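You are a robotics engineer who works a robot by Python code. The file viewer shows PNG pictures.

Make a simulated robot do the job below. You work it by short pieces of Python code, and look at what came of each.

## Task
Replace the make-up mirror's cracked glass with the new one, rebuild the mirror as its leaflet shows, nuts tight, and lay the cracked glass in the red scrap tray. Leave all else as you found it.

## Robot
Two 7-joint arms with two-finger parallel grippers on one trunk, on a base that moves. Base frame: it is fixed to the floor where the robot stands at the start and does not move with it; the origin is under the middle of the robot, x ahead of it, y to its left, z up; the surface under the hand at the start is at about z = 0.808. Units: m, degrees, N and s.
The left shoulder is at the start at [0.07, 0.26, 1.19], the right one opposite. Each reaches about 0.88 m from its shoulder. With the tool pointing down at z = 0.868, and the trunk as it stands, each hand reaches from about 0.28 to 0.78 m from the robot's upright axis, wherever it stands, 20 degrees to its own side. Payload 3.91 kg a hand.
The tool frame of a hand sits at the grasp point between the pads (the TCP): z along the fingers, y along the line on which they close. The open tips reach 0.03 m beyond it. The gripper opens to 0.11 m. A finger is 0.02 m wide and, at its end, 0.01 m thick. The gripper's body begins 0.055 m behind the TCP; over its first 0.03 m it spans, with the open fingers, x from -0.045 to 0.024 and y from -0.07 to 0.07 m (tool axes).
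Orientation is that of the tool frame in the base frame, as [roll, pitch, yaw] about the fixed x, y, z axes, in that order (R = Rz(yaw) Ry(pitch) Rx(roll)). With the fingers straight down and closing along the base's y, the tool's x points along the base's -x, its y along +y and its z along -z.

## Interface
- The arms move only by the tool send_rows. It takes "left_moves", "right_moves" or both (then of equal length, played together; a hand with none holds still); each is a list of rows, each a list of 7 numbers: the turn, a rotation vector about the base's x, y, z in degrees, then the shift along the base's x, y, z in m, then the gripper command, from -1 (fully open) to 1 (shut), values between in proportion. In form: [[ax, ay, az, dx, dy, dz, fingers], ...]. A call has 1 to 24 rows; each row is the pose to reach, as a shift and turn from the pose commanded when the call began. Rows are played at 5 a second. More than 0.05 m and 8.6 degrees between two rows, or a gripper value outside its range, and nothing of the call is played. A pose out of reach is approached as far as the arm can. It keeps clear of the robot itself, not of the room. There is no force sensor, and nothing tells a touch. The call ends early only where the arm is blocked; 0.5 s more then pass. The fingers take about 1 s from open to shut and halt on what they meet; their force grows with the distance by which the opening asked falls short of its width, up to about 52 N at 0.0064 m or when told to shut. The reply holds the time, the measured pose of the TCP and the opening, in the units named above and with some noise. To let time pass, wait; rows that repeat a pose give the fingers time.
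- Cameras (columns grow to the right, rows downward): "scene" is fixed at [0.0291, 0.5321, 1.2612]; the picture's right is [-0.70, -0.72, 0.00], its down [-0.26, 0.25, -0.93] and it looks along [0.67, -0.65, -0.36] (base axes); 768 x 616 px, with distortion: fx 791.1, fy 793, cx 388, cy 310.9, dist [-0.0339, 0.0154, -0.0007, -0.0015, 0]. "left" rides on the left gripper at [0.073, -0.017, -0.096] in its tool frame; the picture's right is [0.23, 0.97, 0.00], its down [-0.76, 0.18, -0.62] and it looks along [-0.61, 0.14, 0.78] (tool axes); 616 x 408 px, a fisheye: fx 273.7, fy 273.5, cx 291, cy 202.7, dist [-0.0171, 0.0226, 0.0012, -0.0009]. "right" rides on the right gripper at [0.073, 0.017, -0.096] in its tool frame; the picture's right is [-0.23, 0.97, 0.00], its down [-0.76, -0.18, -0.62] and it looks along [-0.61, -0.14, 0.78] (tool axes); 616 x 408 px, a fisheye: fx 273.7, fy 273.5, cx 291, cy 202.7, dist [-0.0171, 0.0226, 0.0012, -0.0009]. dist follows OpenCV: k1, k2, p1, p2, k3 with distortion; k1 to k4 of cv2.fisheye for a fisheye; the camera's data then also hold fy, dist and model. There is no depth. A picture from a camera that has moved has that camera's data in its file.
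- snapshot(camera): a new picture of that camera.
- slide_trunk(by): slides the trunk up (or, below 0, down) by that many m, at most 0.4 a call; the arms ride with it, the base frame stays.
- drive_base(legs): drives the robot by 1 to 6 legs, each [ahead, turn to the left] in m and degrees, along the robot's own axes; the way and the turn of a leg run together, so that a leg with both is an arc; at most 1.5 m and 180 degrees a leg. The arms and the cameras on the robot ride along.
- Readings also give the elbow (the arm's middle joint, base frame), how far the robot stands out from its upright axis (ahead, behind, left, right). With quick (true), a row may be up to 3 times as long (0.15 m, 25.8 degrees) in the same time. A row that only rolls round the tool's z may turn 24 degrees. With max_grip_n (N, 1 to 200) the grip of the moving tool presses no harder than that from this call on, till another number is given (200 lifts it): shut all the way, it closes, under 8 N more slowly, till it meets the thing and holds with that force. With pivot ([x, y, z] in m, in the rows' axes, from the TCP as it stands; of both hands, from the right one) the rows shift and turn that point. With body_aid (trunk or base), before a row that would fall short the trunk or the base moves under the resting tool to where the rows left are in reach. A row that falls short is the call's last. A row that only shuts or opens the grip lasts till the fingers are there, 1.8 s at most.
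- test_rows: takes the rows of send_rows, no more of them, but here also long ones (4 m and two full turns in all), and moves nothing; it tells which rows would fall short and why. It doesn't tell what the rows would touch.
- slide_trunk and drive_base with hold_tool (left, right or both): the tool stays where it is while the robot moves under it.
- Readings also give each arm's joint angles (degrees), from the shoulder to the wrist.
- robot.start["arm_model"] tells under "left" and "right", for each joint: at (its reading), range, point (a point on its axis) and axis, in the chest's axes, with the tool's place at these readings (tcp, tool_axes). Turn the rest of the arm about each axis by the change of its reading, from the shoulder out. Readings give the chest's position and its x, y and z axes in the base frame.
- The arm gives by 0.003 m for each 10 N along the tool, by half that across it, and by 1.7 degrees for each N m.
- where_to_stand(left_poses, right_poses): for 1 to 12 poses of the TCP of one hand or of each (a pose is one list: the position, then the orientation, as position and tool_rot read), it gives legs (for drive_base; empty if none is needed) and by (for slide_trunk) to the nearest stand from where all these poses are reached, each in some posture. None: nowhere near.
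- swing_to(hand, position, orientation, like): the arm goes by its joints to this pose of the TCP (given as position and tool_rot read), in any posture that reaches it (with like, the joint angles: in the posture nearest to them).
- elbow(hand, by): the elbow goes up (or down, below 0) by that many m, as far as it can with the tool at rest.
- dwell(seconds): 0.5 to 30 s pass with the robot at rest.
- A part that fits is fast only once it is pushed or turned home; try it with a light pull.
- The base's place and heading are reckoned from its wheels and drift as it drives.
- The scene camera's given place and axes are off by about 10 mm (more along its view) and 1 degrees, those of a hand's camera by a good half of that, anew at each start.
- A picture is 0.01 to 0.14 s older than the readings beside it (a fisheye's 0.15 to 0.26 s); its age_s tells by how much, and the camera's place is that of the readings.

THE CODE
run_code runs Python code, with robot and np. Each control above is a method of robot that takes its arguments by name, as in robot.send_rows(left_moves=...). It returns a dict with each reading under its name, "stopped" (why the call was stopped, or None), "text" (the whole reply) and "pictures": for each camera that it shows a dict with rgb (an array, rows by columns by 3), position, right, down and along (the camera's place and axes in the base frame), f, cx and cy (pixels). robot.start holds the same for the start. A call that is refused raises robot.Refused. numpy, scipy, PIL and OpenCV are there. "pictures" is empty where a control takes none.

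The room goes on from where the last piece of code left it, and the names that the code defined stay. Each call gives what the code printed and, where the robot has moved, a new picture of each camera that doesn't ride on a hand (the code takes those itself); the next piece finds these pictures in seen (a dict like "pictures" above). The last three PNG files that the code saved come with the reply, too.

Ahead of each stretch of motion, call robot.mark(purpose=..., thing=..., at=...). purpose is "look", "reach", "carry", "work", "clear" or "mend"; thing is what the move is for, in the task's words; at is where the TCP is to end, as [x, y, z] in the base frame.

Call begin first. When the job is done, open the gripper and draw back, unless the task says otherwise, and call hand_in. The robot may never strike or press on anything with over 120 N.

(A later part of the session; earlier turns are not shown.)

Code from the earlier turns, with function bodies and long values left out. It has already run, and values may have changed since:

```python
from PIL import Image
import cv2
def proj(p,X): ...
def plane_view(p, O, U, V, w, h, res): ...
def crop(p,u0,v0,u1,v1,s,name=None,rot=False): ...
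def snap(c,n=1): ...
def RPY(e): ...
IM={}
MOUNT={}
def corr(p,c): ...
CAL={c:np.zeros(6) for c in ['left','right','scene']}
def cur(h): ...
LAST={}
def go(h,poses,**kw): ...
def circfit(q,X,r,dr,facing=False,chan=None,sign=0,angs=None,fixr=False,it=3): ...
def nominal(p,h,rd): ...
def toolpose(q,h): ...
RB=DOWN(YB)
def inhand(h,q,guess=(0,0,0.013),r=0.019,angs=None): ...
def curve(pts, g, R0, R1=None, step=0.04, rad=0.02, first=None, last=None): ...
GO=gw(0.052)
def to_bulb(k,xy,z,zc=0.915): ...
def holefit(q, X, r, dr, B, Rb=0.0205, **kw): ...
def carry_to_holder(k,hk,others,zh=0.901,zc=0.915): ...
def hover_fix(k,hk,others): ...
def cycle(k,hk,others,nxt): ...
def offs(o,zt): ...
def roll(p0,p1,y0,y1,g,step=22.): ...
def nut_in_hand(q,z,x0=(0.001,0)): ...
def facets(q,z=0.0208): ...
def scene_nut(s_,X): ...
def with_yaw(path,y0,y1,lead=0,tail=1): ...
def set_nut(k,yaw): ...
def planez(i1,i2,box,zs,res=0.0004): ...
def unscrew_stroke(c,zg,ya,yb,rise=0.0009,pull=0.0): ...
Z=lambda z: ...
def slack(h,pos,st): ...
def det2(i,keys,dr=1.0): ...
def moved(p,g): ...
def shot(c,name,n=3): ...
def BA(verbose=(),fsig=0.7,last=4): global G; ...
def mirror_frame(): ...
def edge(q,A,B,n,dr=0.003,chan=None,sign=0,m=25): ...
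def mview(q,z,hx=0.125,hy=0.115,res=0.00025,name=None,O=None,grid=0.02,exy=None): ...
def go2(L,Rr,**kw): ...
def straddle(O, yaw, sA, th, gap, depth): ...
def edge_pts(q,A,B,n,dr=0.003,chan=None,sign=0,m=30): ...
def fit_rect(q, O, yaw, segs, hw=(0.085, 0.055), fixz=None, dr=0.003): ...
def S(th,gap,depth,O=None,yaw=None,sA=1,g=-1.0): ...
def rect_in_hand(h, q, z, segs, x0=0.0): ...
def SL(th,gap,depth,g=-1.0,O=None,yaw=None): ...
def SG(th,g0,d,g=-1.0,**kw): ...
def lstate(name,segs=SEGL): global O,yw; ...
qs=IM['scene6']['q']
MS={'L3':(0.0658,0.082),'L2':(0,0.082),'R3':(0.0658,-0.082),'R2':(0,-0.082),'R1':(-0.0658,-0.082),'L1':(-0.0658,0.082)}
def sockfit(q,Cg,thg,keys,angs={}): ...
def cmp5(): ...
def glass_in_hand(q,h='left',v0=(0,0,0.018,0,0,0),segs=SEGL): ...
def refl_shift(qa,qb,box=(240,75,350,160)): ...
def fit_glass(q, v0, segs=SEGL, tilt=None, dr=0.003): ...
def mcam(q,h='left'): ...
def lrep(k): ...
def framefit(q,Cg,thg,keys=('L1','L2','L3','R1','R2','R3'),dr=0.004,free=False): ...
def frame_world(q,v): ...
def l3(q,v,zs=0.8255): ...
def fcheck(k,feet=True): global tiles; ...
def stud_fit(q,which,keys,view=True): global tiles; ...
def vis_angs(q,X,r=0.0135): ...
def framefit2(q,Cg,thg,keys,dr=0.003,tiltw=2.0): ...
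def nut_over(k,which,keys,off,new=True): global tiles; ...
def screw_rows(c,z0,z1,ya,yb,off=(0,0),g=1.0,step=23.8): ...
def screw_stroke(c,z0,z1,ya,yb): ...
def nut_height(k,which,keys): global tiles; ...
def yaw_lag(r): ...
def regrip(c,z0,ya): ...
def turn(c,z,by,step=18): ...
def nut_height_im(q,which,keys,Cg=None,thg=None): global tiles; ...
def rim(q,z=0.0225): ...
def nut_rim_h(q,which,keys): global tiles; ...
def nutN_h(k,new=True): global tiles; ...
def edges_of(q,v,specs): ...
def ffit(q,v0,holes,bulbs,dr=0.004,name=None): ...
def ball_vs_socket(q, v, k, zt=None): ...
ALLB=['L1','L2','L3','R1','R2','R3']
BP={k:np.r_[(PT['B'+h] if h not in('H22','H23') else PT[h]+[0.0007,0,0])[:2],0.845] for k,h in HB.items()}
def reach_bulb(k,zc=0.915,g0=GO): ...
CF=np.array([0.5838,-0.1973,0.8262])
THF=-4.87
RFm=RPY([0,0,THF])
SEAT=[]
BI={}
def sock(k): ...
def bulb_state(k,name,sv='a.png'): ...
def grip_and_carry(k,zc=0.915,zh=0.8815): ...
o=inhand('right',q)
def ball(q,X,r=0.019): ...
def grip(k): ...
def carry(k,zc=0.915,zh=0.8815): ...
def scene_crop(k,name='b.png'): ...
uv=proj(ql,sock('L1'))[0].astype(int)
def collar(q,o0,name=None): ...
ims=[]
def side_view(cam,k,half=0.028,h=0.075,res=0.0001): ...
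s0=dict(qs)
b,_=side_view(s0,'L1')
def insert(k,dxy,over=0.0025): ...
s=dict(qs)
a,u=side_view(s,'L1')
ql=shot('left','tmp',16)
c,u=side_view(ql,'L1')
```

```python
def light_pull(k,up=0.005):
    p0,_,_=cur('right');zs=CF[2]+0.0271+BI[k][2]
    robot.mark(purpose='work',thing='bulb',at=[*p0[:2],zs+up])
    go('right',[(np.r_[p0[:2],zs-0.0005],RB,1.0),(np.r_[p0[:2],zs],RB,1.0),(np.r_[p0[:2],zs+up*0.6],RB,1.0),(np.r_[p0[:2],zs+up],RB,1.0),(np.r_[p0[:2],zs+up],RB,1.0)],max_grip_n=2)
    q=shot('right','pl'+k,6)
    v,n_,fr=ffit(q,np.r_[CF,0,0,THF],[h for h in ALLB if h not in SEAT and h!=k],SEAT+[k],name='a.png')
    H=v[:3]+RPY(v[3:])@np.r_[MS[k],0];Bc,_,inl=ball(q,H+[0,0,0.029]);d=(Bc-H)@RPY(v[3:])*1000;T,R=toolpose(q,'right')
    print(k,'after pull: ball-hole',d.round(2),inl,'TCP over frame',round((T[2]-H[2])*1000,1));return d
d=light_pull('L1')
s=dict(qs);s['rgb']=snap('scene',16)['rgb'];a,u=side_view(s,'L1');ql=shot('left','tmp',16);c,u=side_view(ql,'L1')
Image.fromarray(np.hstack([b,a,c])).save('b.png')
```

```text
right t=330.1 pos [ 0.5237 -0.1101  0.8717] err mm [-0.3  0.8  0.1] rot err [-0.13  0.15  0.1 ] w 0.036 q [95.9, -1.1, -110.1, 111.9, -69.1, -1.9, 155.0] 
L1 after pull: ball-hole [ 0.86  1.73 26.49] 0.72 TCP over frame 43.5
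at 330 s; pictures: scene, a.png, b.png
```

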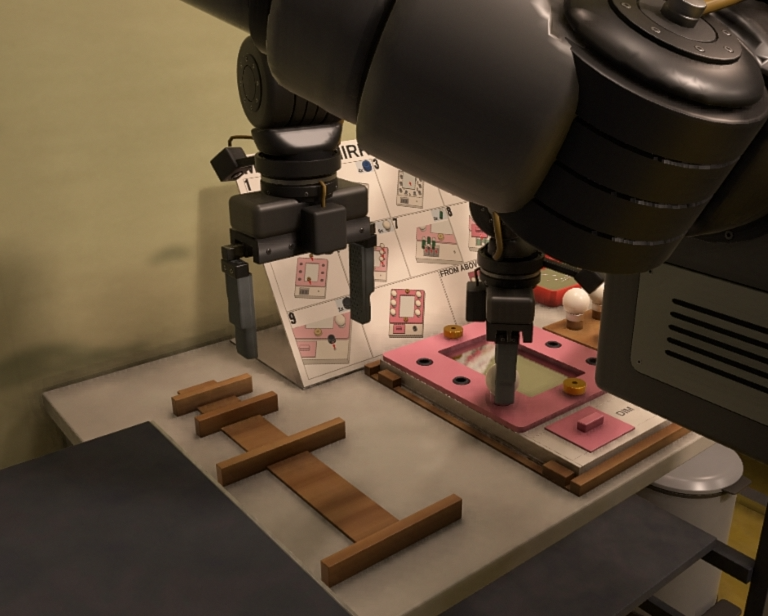

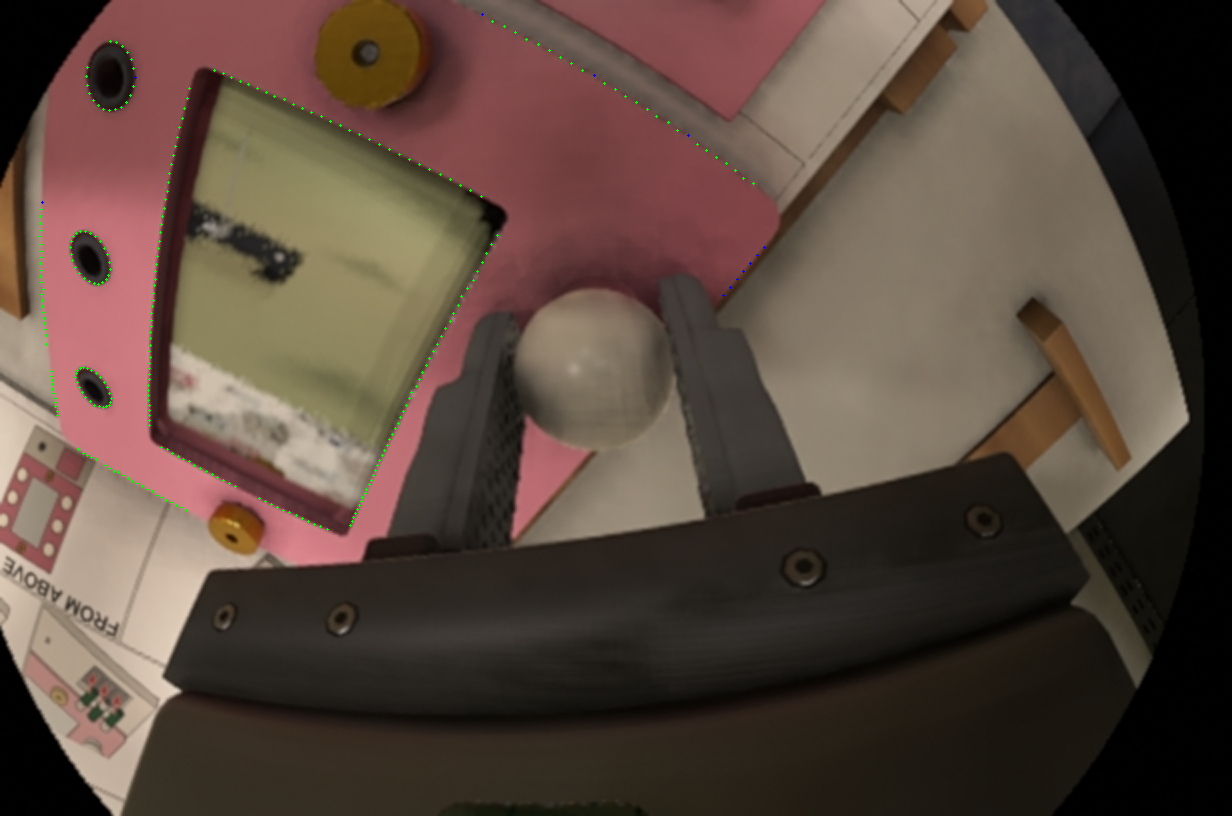

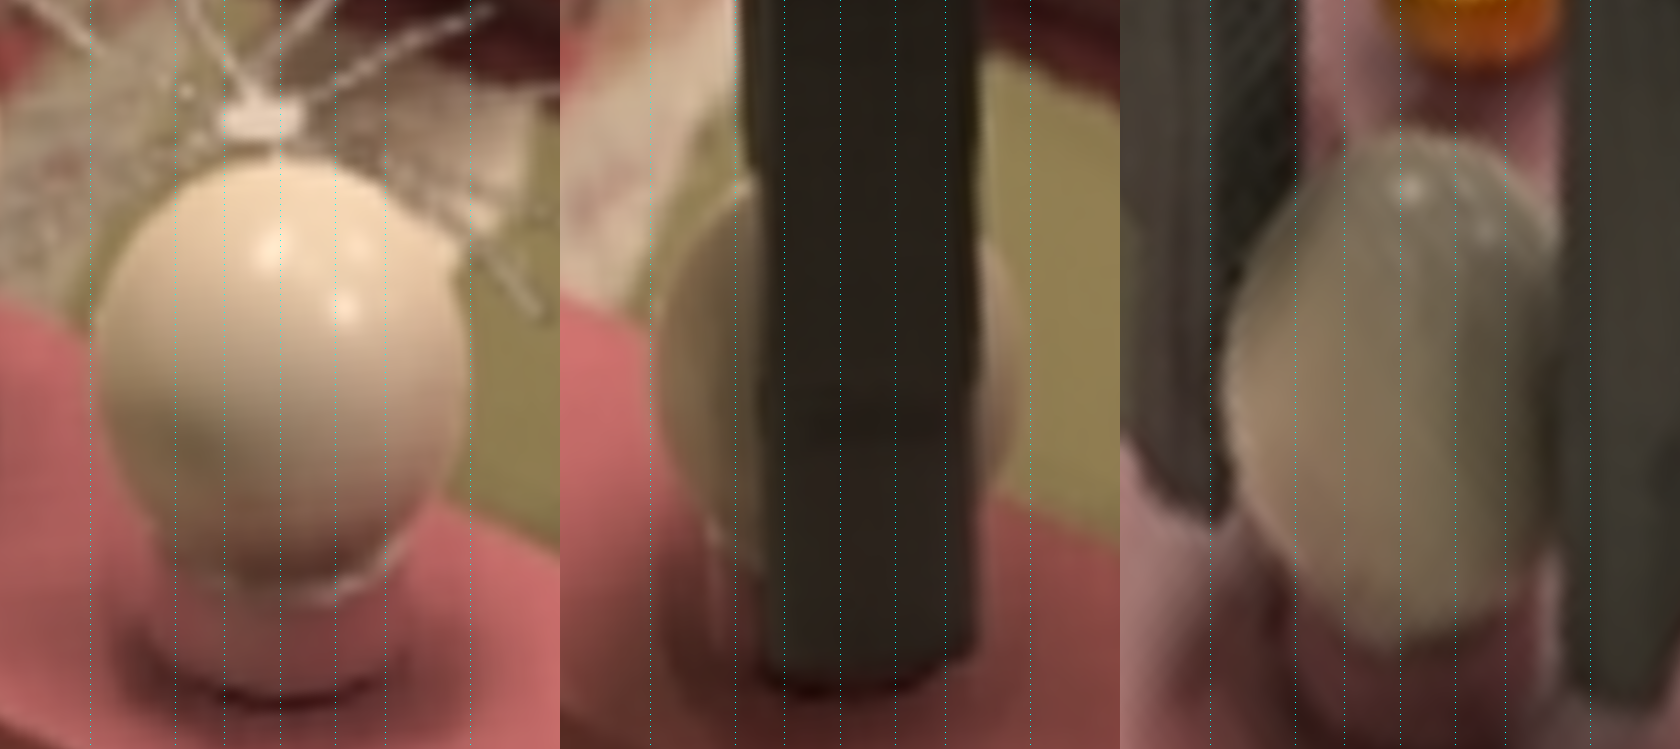

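```python
def let_go(k):
    p0,_,_=cur('right');robot.mark(purpose='clear',thing='bulb',at=(p0+[0,0,0.04]).tolist())
    go('right',[(p0,RB,GO)],max_grip_n=20);SEAT.append(k)
def centre_and_grip(k,o):
    p0,_,_=cur('right');d=np.array([o[0][0],o[0][1]+0.0002,0])
    assert np.abs(d).max()<0.005
    rows=[]
    if abs(d[1])>0.0006 or abs(d[0])>0.003: p0=p0+RB@d*0.9;rows=[(p0,RB,GO)]
    go('right',rows+[(p0,RB,1.0)],max_grip_n=20)
    assert 0.034<LAST['right_gripper_width']<0.0375
    q=shot('right','in'+k,5);o=inhand('right',q);BI[k]=o[0].copy();print('in hand',(o[0]*1000).round(1),o[2])
def collar_off(q,draw=None):
    o_=inhand('right',q);m=o_[4];X=o_[0]+[0,0,0.027]
    f=circfit(m,X,0.012,0.0017,angs=np.arange(-33,46,3),fixr=True,it=2)
    im=collar(q,o_[0]).copy();dx,dy=(f['X']-X)[:2]*1e4
    for a in range(-50,61,10): cv2.circle(im,(int(200+dy+120*np.sin(np.radians(a))),int(200-dx-120*np.cos(np.radians(a)))),1,(0,255,255),-1)
    if draw is not None: draw.append(im)
    return ((f['X']-X)[:2]*1000).round(2),round(f['inl'],2)
def views(k,extra=()):
    s=dict(qs);s['rgb']=snap('scene',12)['rgb'];a,u=side_view(s,k);ql=shot('left','tmp',12);c,u2=side_view(ql,k);print('side axes',u[:2].round(2),u2[:2].round(2))
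    col=np.zeros((a.shape[0],400,3),np.uint8)
    for i,im in enumerate(extra[:2]): col[i*300:(i+1)*300]=im[:300,:400]
    Image.fromarray(np.hstack([col,a,c])).save('b.png')
def fetch(k):
    q,o=reach_bulb(k);centre_and_grip(k,o);q,B1,B2=carry(k)
    dr=[];print('collar',collar_off(IM['in'+k]['q'],dr),collar_off(q,dr));views(k,dr);return B1,B2
print([collar_off(IM[k]['q']) for k in('hovH11','hovH21','hovH22','inL1','hvL1')])
let_go('L1');B1,B2=fetch('L2')
```

```text
[(array([0.88, 1.49]), np.float64(0.52)), (array([0.79, 0.41]), np.float64(0.52)), (array([ 0.49, -0.39]), np.float64(0.44)), (array([0.88, 1.04]), np.float64(0.85)), (array([0.68, 0.34]), np.float64(1.0))]
right t=330.6 pos [ 0.5243 -0.1109  0.8728] err mm [ 0.3 -0.   1.2] rot err [-0.13  0.15  0.1 ] w 0.0517 q [96.0, -1.0, -110.0, 112.0, -69.2, -1.7, 155.0] 
right t=333.7 pos [ 0.6212 -0.3885  0.8582] err mm [ 1.5 -0.5  0.2] rot err [-0.21  0.09  0.1 ] w 0.0517 q [98.0, 34.6, -119.7, 101.1, -64.2, 1.7, 108.6] 
L2 ball in open hand [ 0.3  0.  15.3] 0.83
right t=335.1 pos [ 0.6194 -0.389   0.8597] err mm [-0.3 -1.   1.7] rot err [-0.13  0.15  0.1 ] w 0.0348 q [98.0, 34.7, -119.7, 101.2, -64.3, 1.8, 108.5] 
in hand [-0.3 -0.3 15.2] 0.81
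right t=338.2 pos [ 0.5896 -0.1152  0.8849] err mm [-0.8 -0.6  1.2] rot err [-0.13  0.15  0.1 ] w 0.0349 q [96.9, -0.1, -110.4, 98.7, -68.9, 3.8, 141.6] 
L2 frame [ 0.5848 -0.197   0.8266 -0.0391 -0.096  -4.8681] 228 0.94 | ball-hole [-1.470e+00  2.000e-02  4.262e+01] [-1.68 -0.13 43.05] in hand [-0.5 -0.5 15.7]
collar (array([ 0.69, -0.15]), np.float64(0.93)) (array([0.54, 0.19]), np.float64(1.0))
side axes [-0.76 -0.65] [-0.99  0.17]
at 338 s; pictures: scene, a.png, b.png
```

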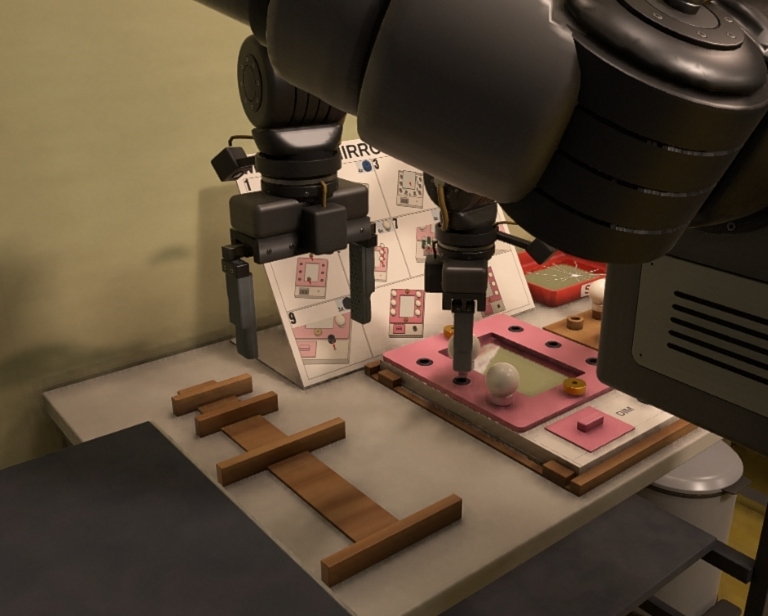

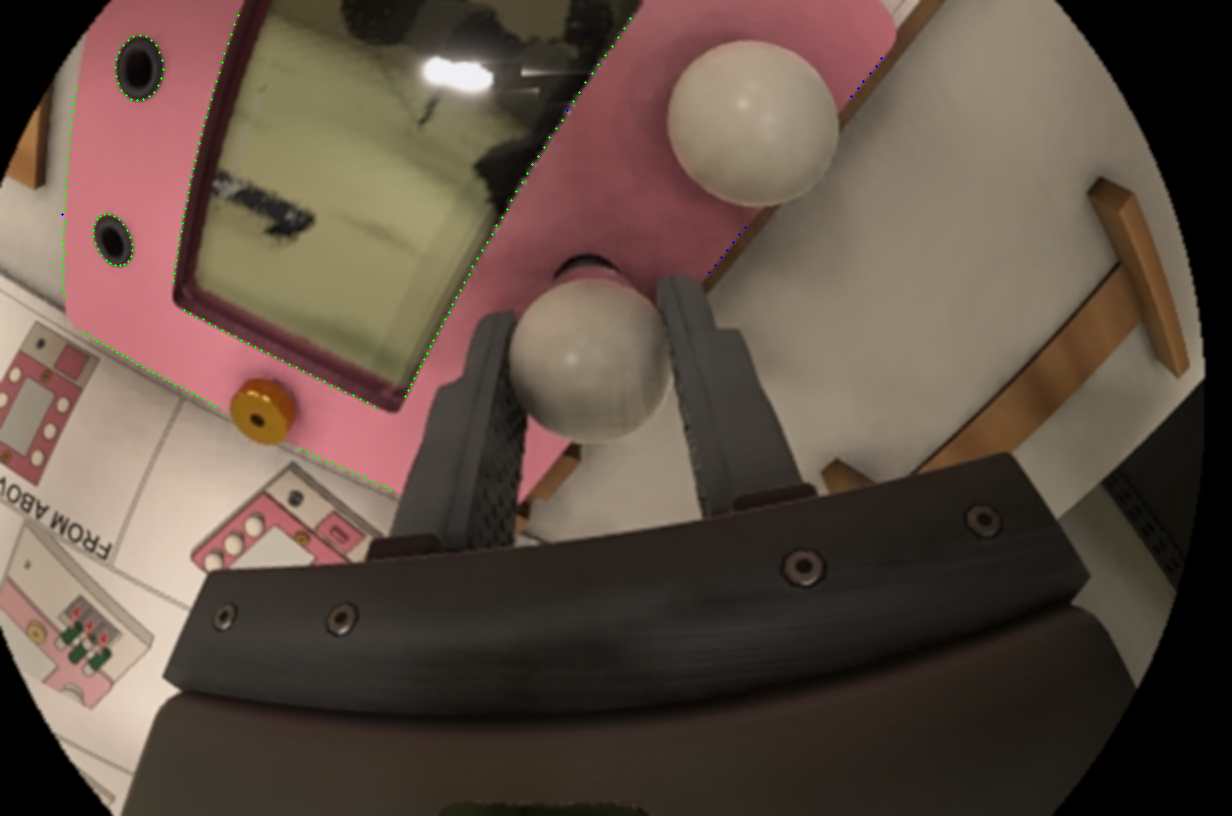

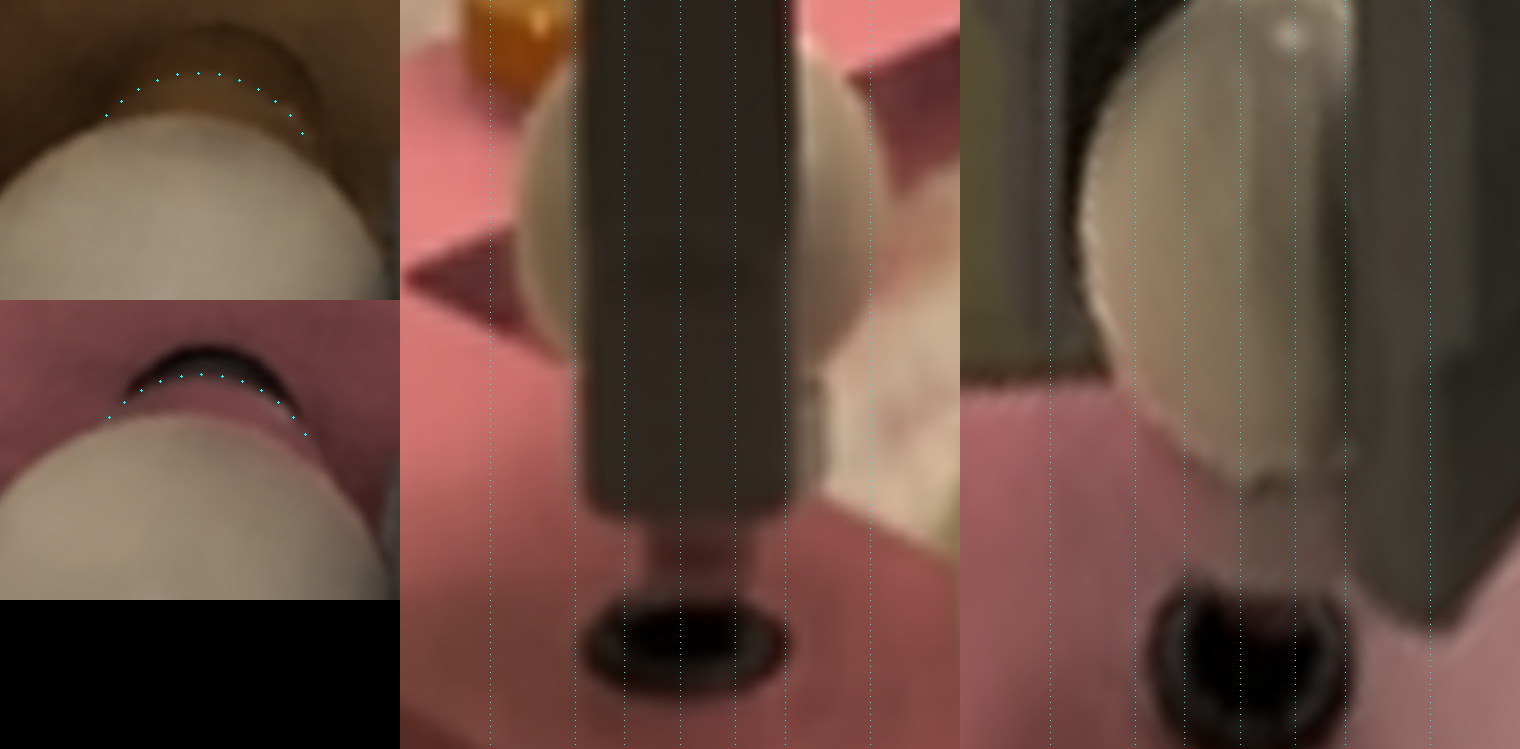

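```python
def put_in(k,dxy):
    q,B1,B2=insert(k,np.array(dxy))
    if min(B1[2],B2[2])>27.9: print('not down');views(k);return False
    d=light_pull(k);views(k);return d[2]<28.2
print(put_in('L2',[0.0013,0.0006]))
```

```text
right t=339.7 pos [ 0.5909 -0.1148  0.8678] err mm [-0.8 -0.8  1.8] rot err [-0.01 -0.14  0.1 ] w 0.0349 q [95.1, -0.5, -111.4, 97.2, -68.1, 2.2, 140.6] 
L2 frame [ 0.5842 -0.1979  0.8258  0.1113 -0.2878 -4.7138] 197 0.93 | ball-hole [ 0.91  1.6  26.26] [ 0.58  1.35 26.77] in hand [-0.6 -0.4 15.8]
right t=341.2 pos [ 0.5905 -0.1144  0.8731] err mm [-1.2 -0.4 -0.4] rot err [-0.  -0.   0.1] w 0.0361 q [95.5, -0.3, -111.0, 97.5, -68.4, 2.7, 140.6] 
L2 after pull: ball-hole [ 1.16  1.52 25.84] 0.69 TCP over frame 44.8
side axes [-0.76 -0.65] [-0.99  0.17]
True
at 341 s; pictures: scene, a.png, b.png
```

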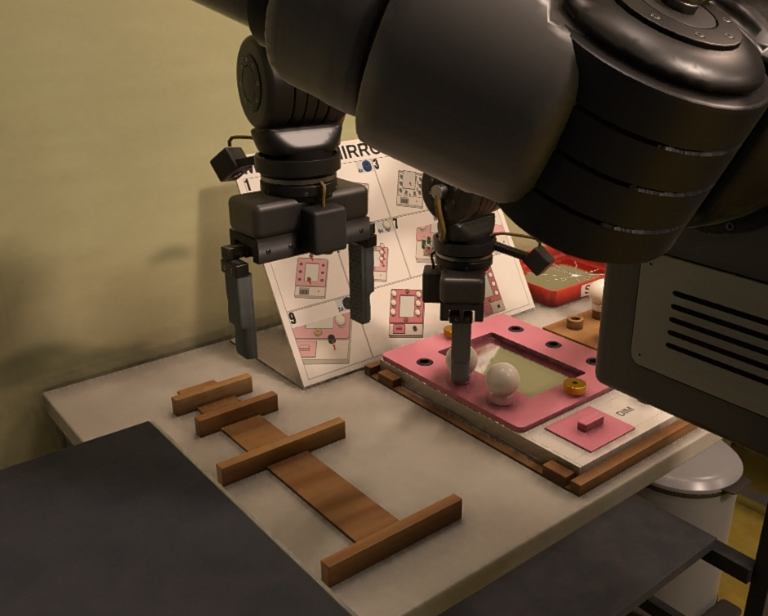

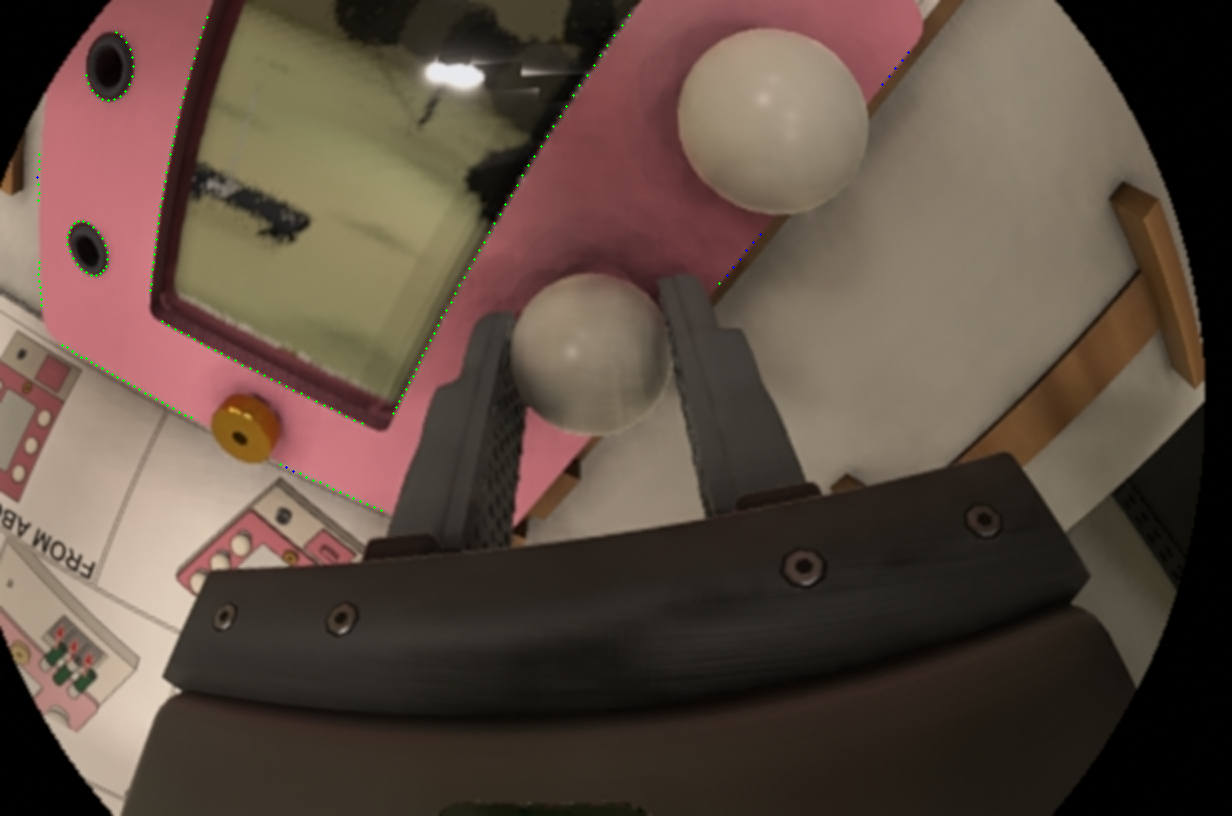

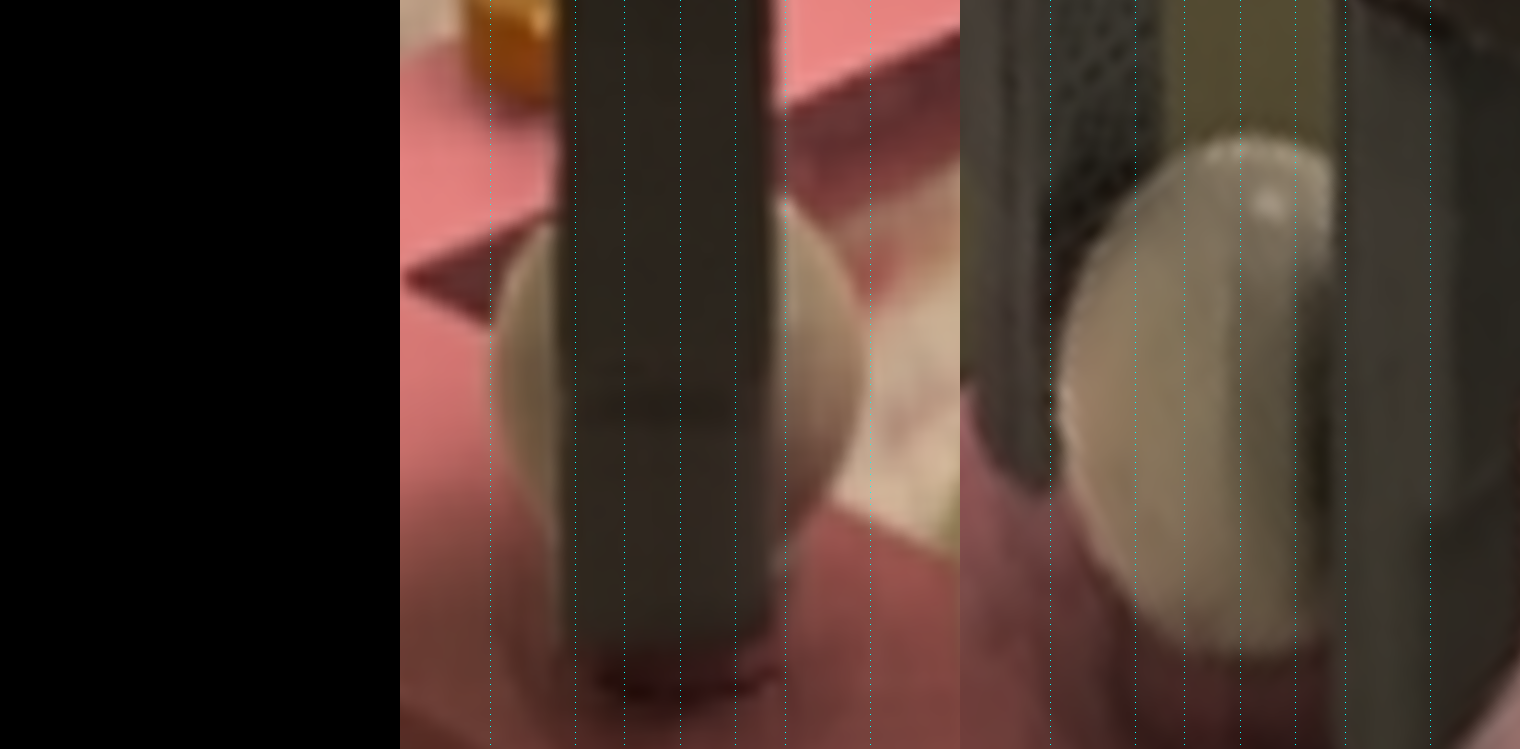

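```python
SOFF=np.array([0.001,0.0016,0])
let_go('L2');B1,B2=fetch('L3')
```

```text
right t=341.9 pos [ 0.5912 -0.1154  0.8744] err mm [-0.5 -1.4  0.9] rot err [-0.  -0.   0.1] w 0.0519 q [95.6, -0.2, -111.0, 97.5, -68.5, 2.8, 140.6] 
right t=345.1 pos [ 0.6128 -0.4473  0.8571] err mm [-1.8 -1.2 -0.9] rot err [-0.  -0.   0.1] w 0.0519 q [98.8, 41.6, -121.3, 99.6, -63.9, 2.4, 100.1] 
L3 ball in open hand [-1.3 -0.6 14.3] 0.79
right t=346.5 pos [ 0.6131 -0.4471  0.8579] err mm [-1.5 -1.  -0.1] rot err [0.08 0.07 0.1 ] w 0.0349 q [98.9, 41.6, -121.2, 99.7, -64.1, 2.5, 100.1] 
in hand [-1.6 -0.4 14.2] 0.67
right t=350.1 pos [ 0.6548 -0.1211  0.8835] err mm [-1.2 -0.7  0.8] rot err [-0.  -0.   0.1] w 0.0349 q [96.4, -1.8, -112.2, 82.4, -68.5, 9.3, 128.0] 
L3 frame [ 0.5848 -0.197   0.826   0.2834 -0.558  -4.7121] 134 0.88 | ball-hole [-0.23  0.57 41.92] [-0.41  0.48 42.26] in hand [-1.8 -0.5 14.6]
collar (array([ 0.44, -0.08]), np.float64(0.93)) (array([0.38, 0.03]), np.float64(0.89))
side axes [-0.72 -0.69] [-1.   -0.08]
at 350 s; pictures: scene, a.png, b.png
```

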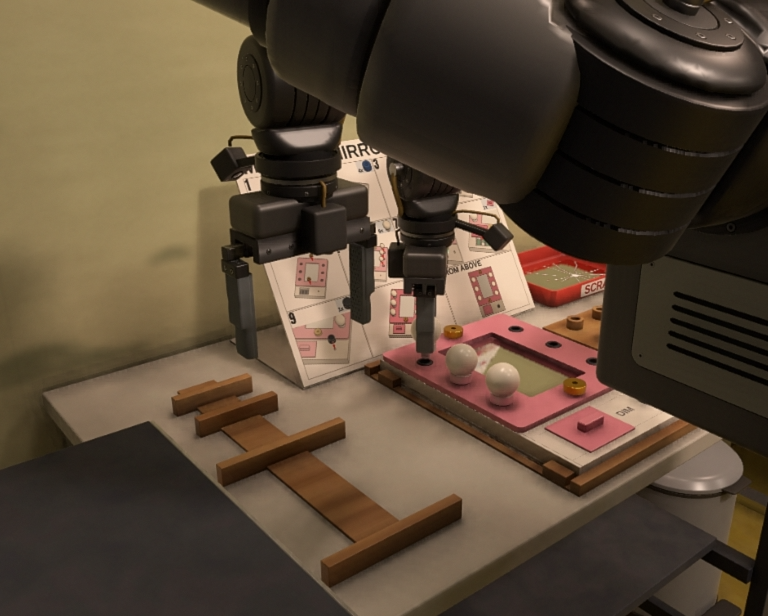

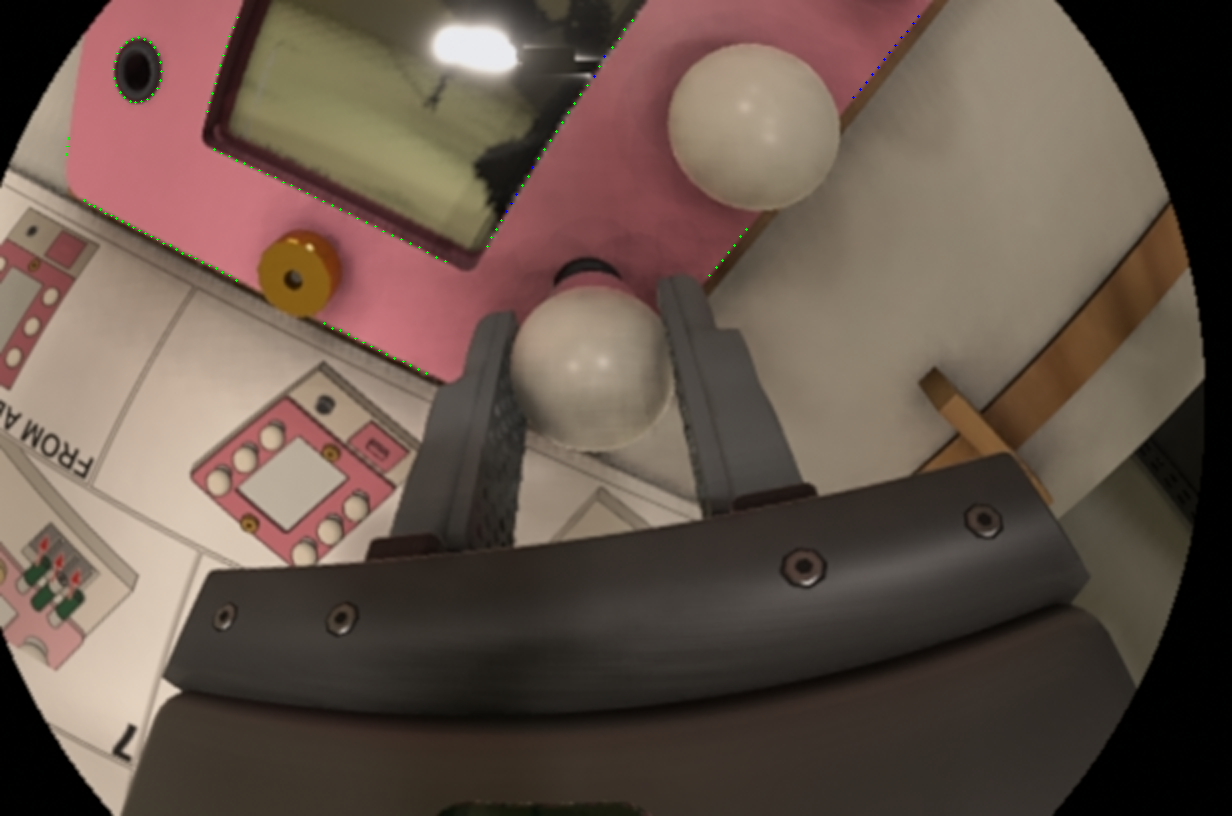

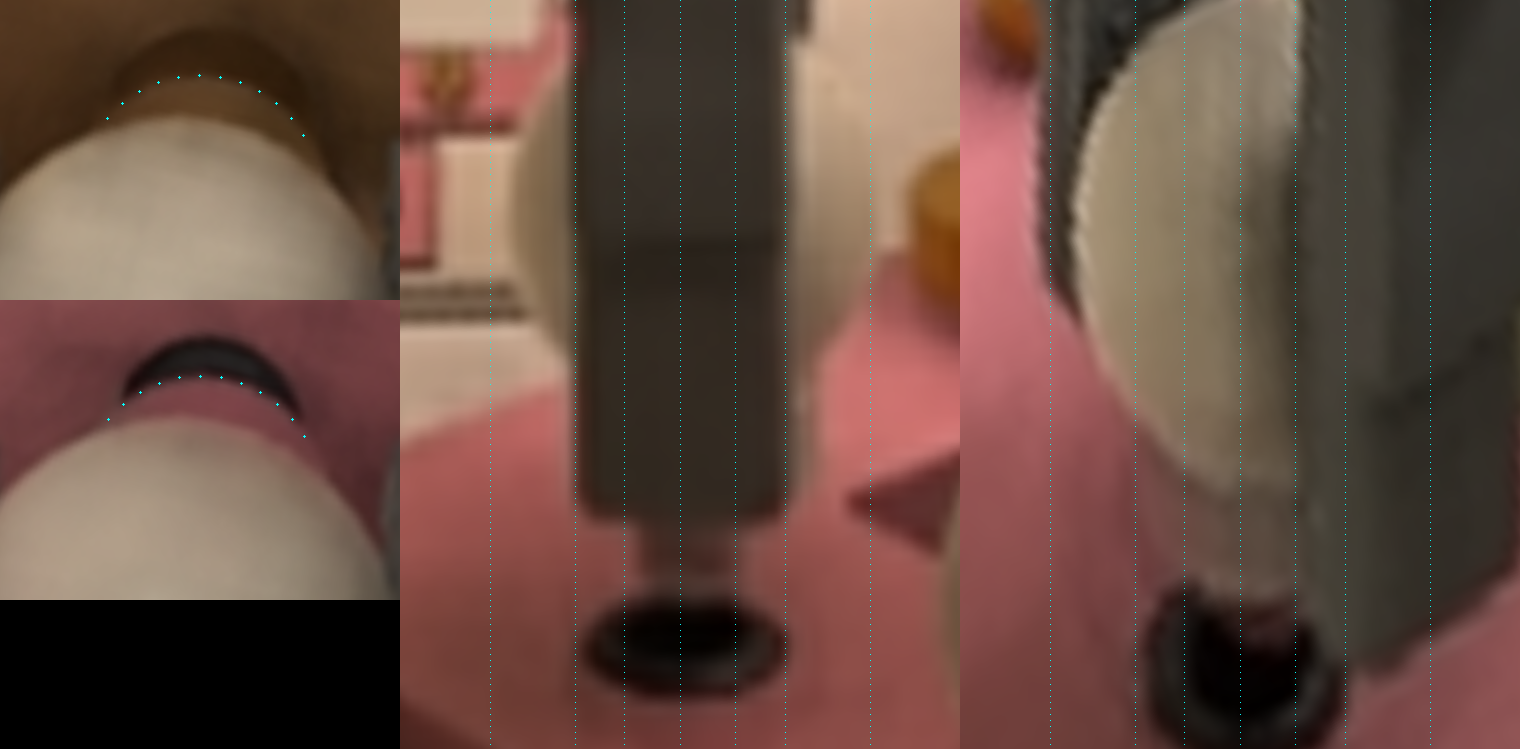

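```python
ok=put_in('L3',[0.0007,0.0005]);print(ok)
if ok:
    let_go('L3');B1,B2=fetch('R2')
```

```text
right t=351.5 pos [ 0.6568 -0.1212  0.8674] err mm [ 0.1 -1.3  2.4] rot err [-0.08 -0.07  0.1 ] w 0.0349 q [94.6, -2.4, -113.2, 80.6, -67.7, 8.2, 127.1] 
L3 frame [ 0.5848 -0.198   0.8269  0.2345 -0.0195 -4.7107] 131 0.96 | ball-hole [ 0.2   1.43 27.13] [ 0.84  1.77 25.94] in hand [-1.1 -0.  12.8]
right t=352.9 pos [ 0.6556 -0.1209  0.8714] err mm [-1.1 -1.  -1.1] rot err [0.22 0.05 0.1 ] w 0.036 q [95.0, -2.2, -112.7, 81.1, -68.1, 8.4, 127.2] 
L3 after pull: ball-hole [ 0.11  1.12 27.6 ] 0.76 TCP over frame 43.1
side axes [-0.72 -0.69] [-1.   -0.07]
True
right t=353.6 pos [ 0.6566 -0.1193  0.8729] err mm [-0.1  0.6  0.4] rot err [ 0.14 -0.01  0.1 ] w 0.0518 q [95.1, -2.2, -112.6, 81.0, -68.1, 8.5, 127.1] 
right t=357.0 pos [ 0.5542 -0.4421  0.8593] err mm [-0.4 -1.4  1.3] rot err [ 0.14 -0.01  0.1 ] w 0.0518 q [99.4, 47.2, -121.1, 113.7, -65.3, -3.5, 107.2] 
R2 ball in open hand [-0.4  0.3 12.9] 0.78
right t=358.4 pos [ 0.5542 -0.4417  0.859 ] err mm [-0.4 -1.   1. ] rot err [ 0.14 -0.01  0.1 ] w 0.0349 q [99.3, 47.2, -121.0, 113.7, -65.3, -3.6, 107.2] 
in hand [-0.  -0.1 13.3] 0.67
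right t=360.7 pos [ 0.5777 -0.2761  0.8817] err mm [-0.2  1.3 -0.1] rot err [0.22 0.05 0.1 ] w 0.0349 q [98.6, 23.9, -113.8, 113.6, -68.3, -0.7, 131.2] 
R2 frame [ 0.5851 -0.1967  0.8245 -0.5054  0.1527 -4.8736] 174 0.92 | ball-hole [-0.75  1.51 43.1 ] [-0.83  1.53 43.27] in hand [-0.1 -0.1 13.5]
collar (array([ 0.55, -0.13]), np.float64(0.96)) (array([ 0.51, -0.11]), np.float64(1.0))
side axes [-0.83 -0.56] [-0.99  0.14]
at 361 s; pictures: scene, a.png, b.png
```

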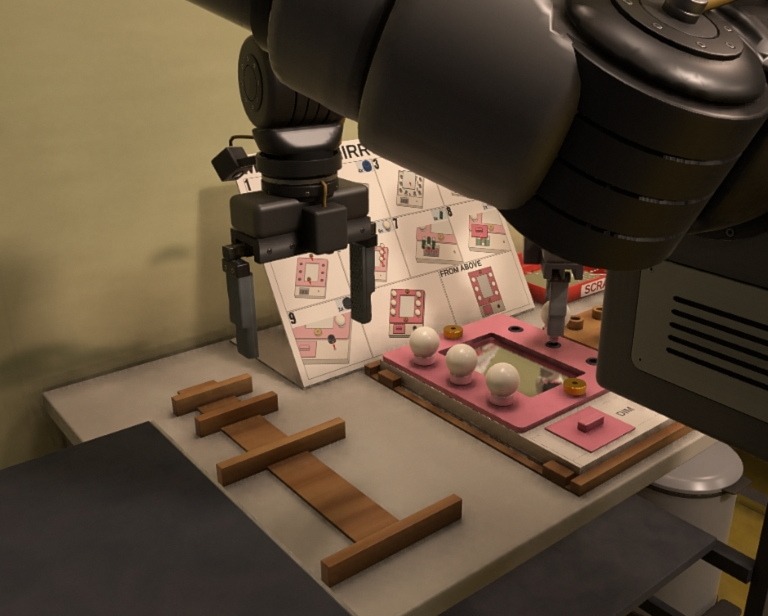

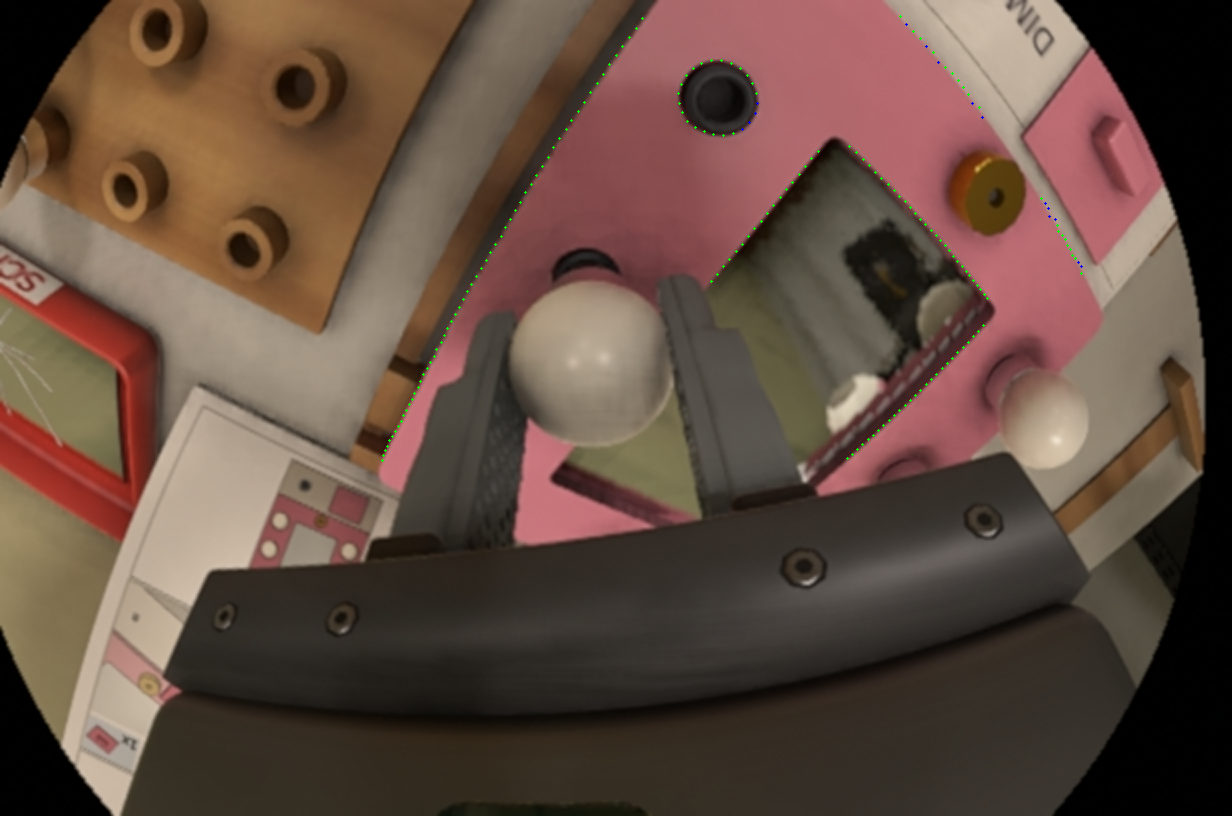

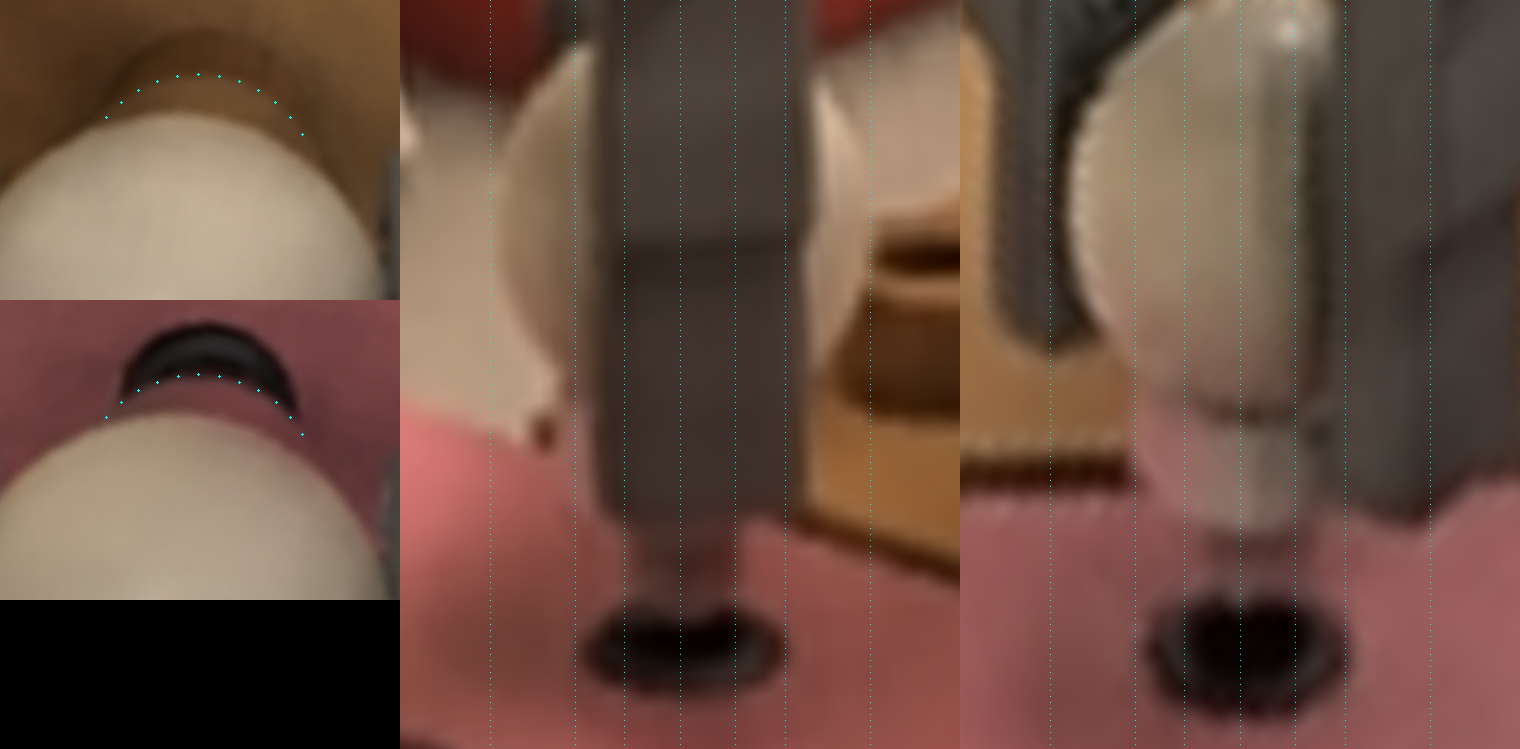

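```python
ok=put_in('R2',[0.0007,-0.0003]);print(ok)
if ok:
    let_go('R2');B1,B2=fetch('R3')
```

```text
right t=362.2 pos [ 0.5773 -0.2766  0.867 ] err mm [-1.3  1.1  2.9] rot err [ 0.21 -0.09  0.1 ] w 0.0349 q [97.5, 23.6, -115.4, 112.6, -66.6, -2.0, 130.3] 
R2 frame [ 0.584  -0.1971  0.8269 -0.5713  0.1899 -4.8413] 148 0.84 | ball-hole [-0.03  1.63 25.99] [-0.05  1.7  25.99] in hand [-0.  -0.1 13.3]
right t=363.6 pos [ 0.5778 -0.2775  0.8711] err mm [-0.8  0.2 -0.5] rot err [0.29 0.12 0.1 ] w 0.0356 q [97.9, 23.7, -115.1, 112.9, -66.9, -1.6, 130.6] 
R2 after pull: ball-hole [-2.000e-02  1.640e+00  2.623e+01] 0.75 TCP over frame 42.4
side axes [-0.83 -0.56] [-0.99  0.14]
True
right t=364.2 pos [ 0.5776 -0.278   0.8715] err mm [-1.  -0.3 -0.1] rot err [0.36 0.04 0.1 ] w 0.0514 q [98.0, 23.8, -115.1, 112.9, -66.9, -1.4, 130.5] 
right t=366.9 pos [ 0.6075 -0.5045  0.8584] err mm [-2.2 -0.8  0.4] rot err [0.29 0.12 0.1 ] w 0.0514 q [100.4, 47.1, -123.8, 96.1, -63.3, 4.6, 91.2] 
R3 ball in open hand [-1.4 -1.7 13.4] 0.75
right t=368.6 pos [ 0.61   -0.5038  0.8593] err mm [-1.5  0.1  1.3] rot err [0.15 0.13 0.1 ] w 0.0349 q [100.3, 46.8, -123.7, 95.5, -63.4, 4.8, 91.0] 
in hand [ 0.4 -0.3 13.9] 0.65
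right t=371.3 pos [ 0.6433 -0.284   0.883 ] err mm [-0.3 -1.4  0.6] rot err [0.23 0.2  0.1 ] w 0.0349 q [98.1, 21.0, -114.7, 97.3, -67.4, 5.0, 118.9] 
R3 frame [ 0.5855 -0.1982  0.8245 -0.4723 -0.0304 -4.9991] 138 0.99 | ball-hole [-0.55  1.07 43.37] [-0.72  0.91 43.8 ] in hand [ 0.1 -0.4 14.4]
collar (array([ 0.69, -0.15]), np.float64(1.0)) (array([ 0.53, -0.04]), np.float64(1.0))
side axes [-0.8 -0.6] [-1.   -0.01]
at 371 s; pictures: scene, a.png, b.png
```

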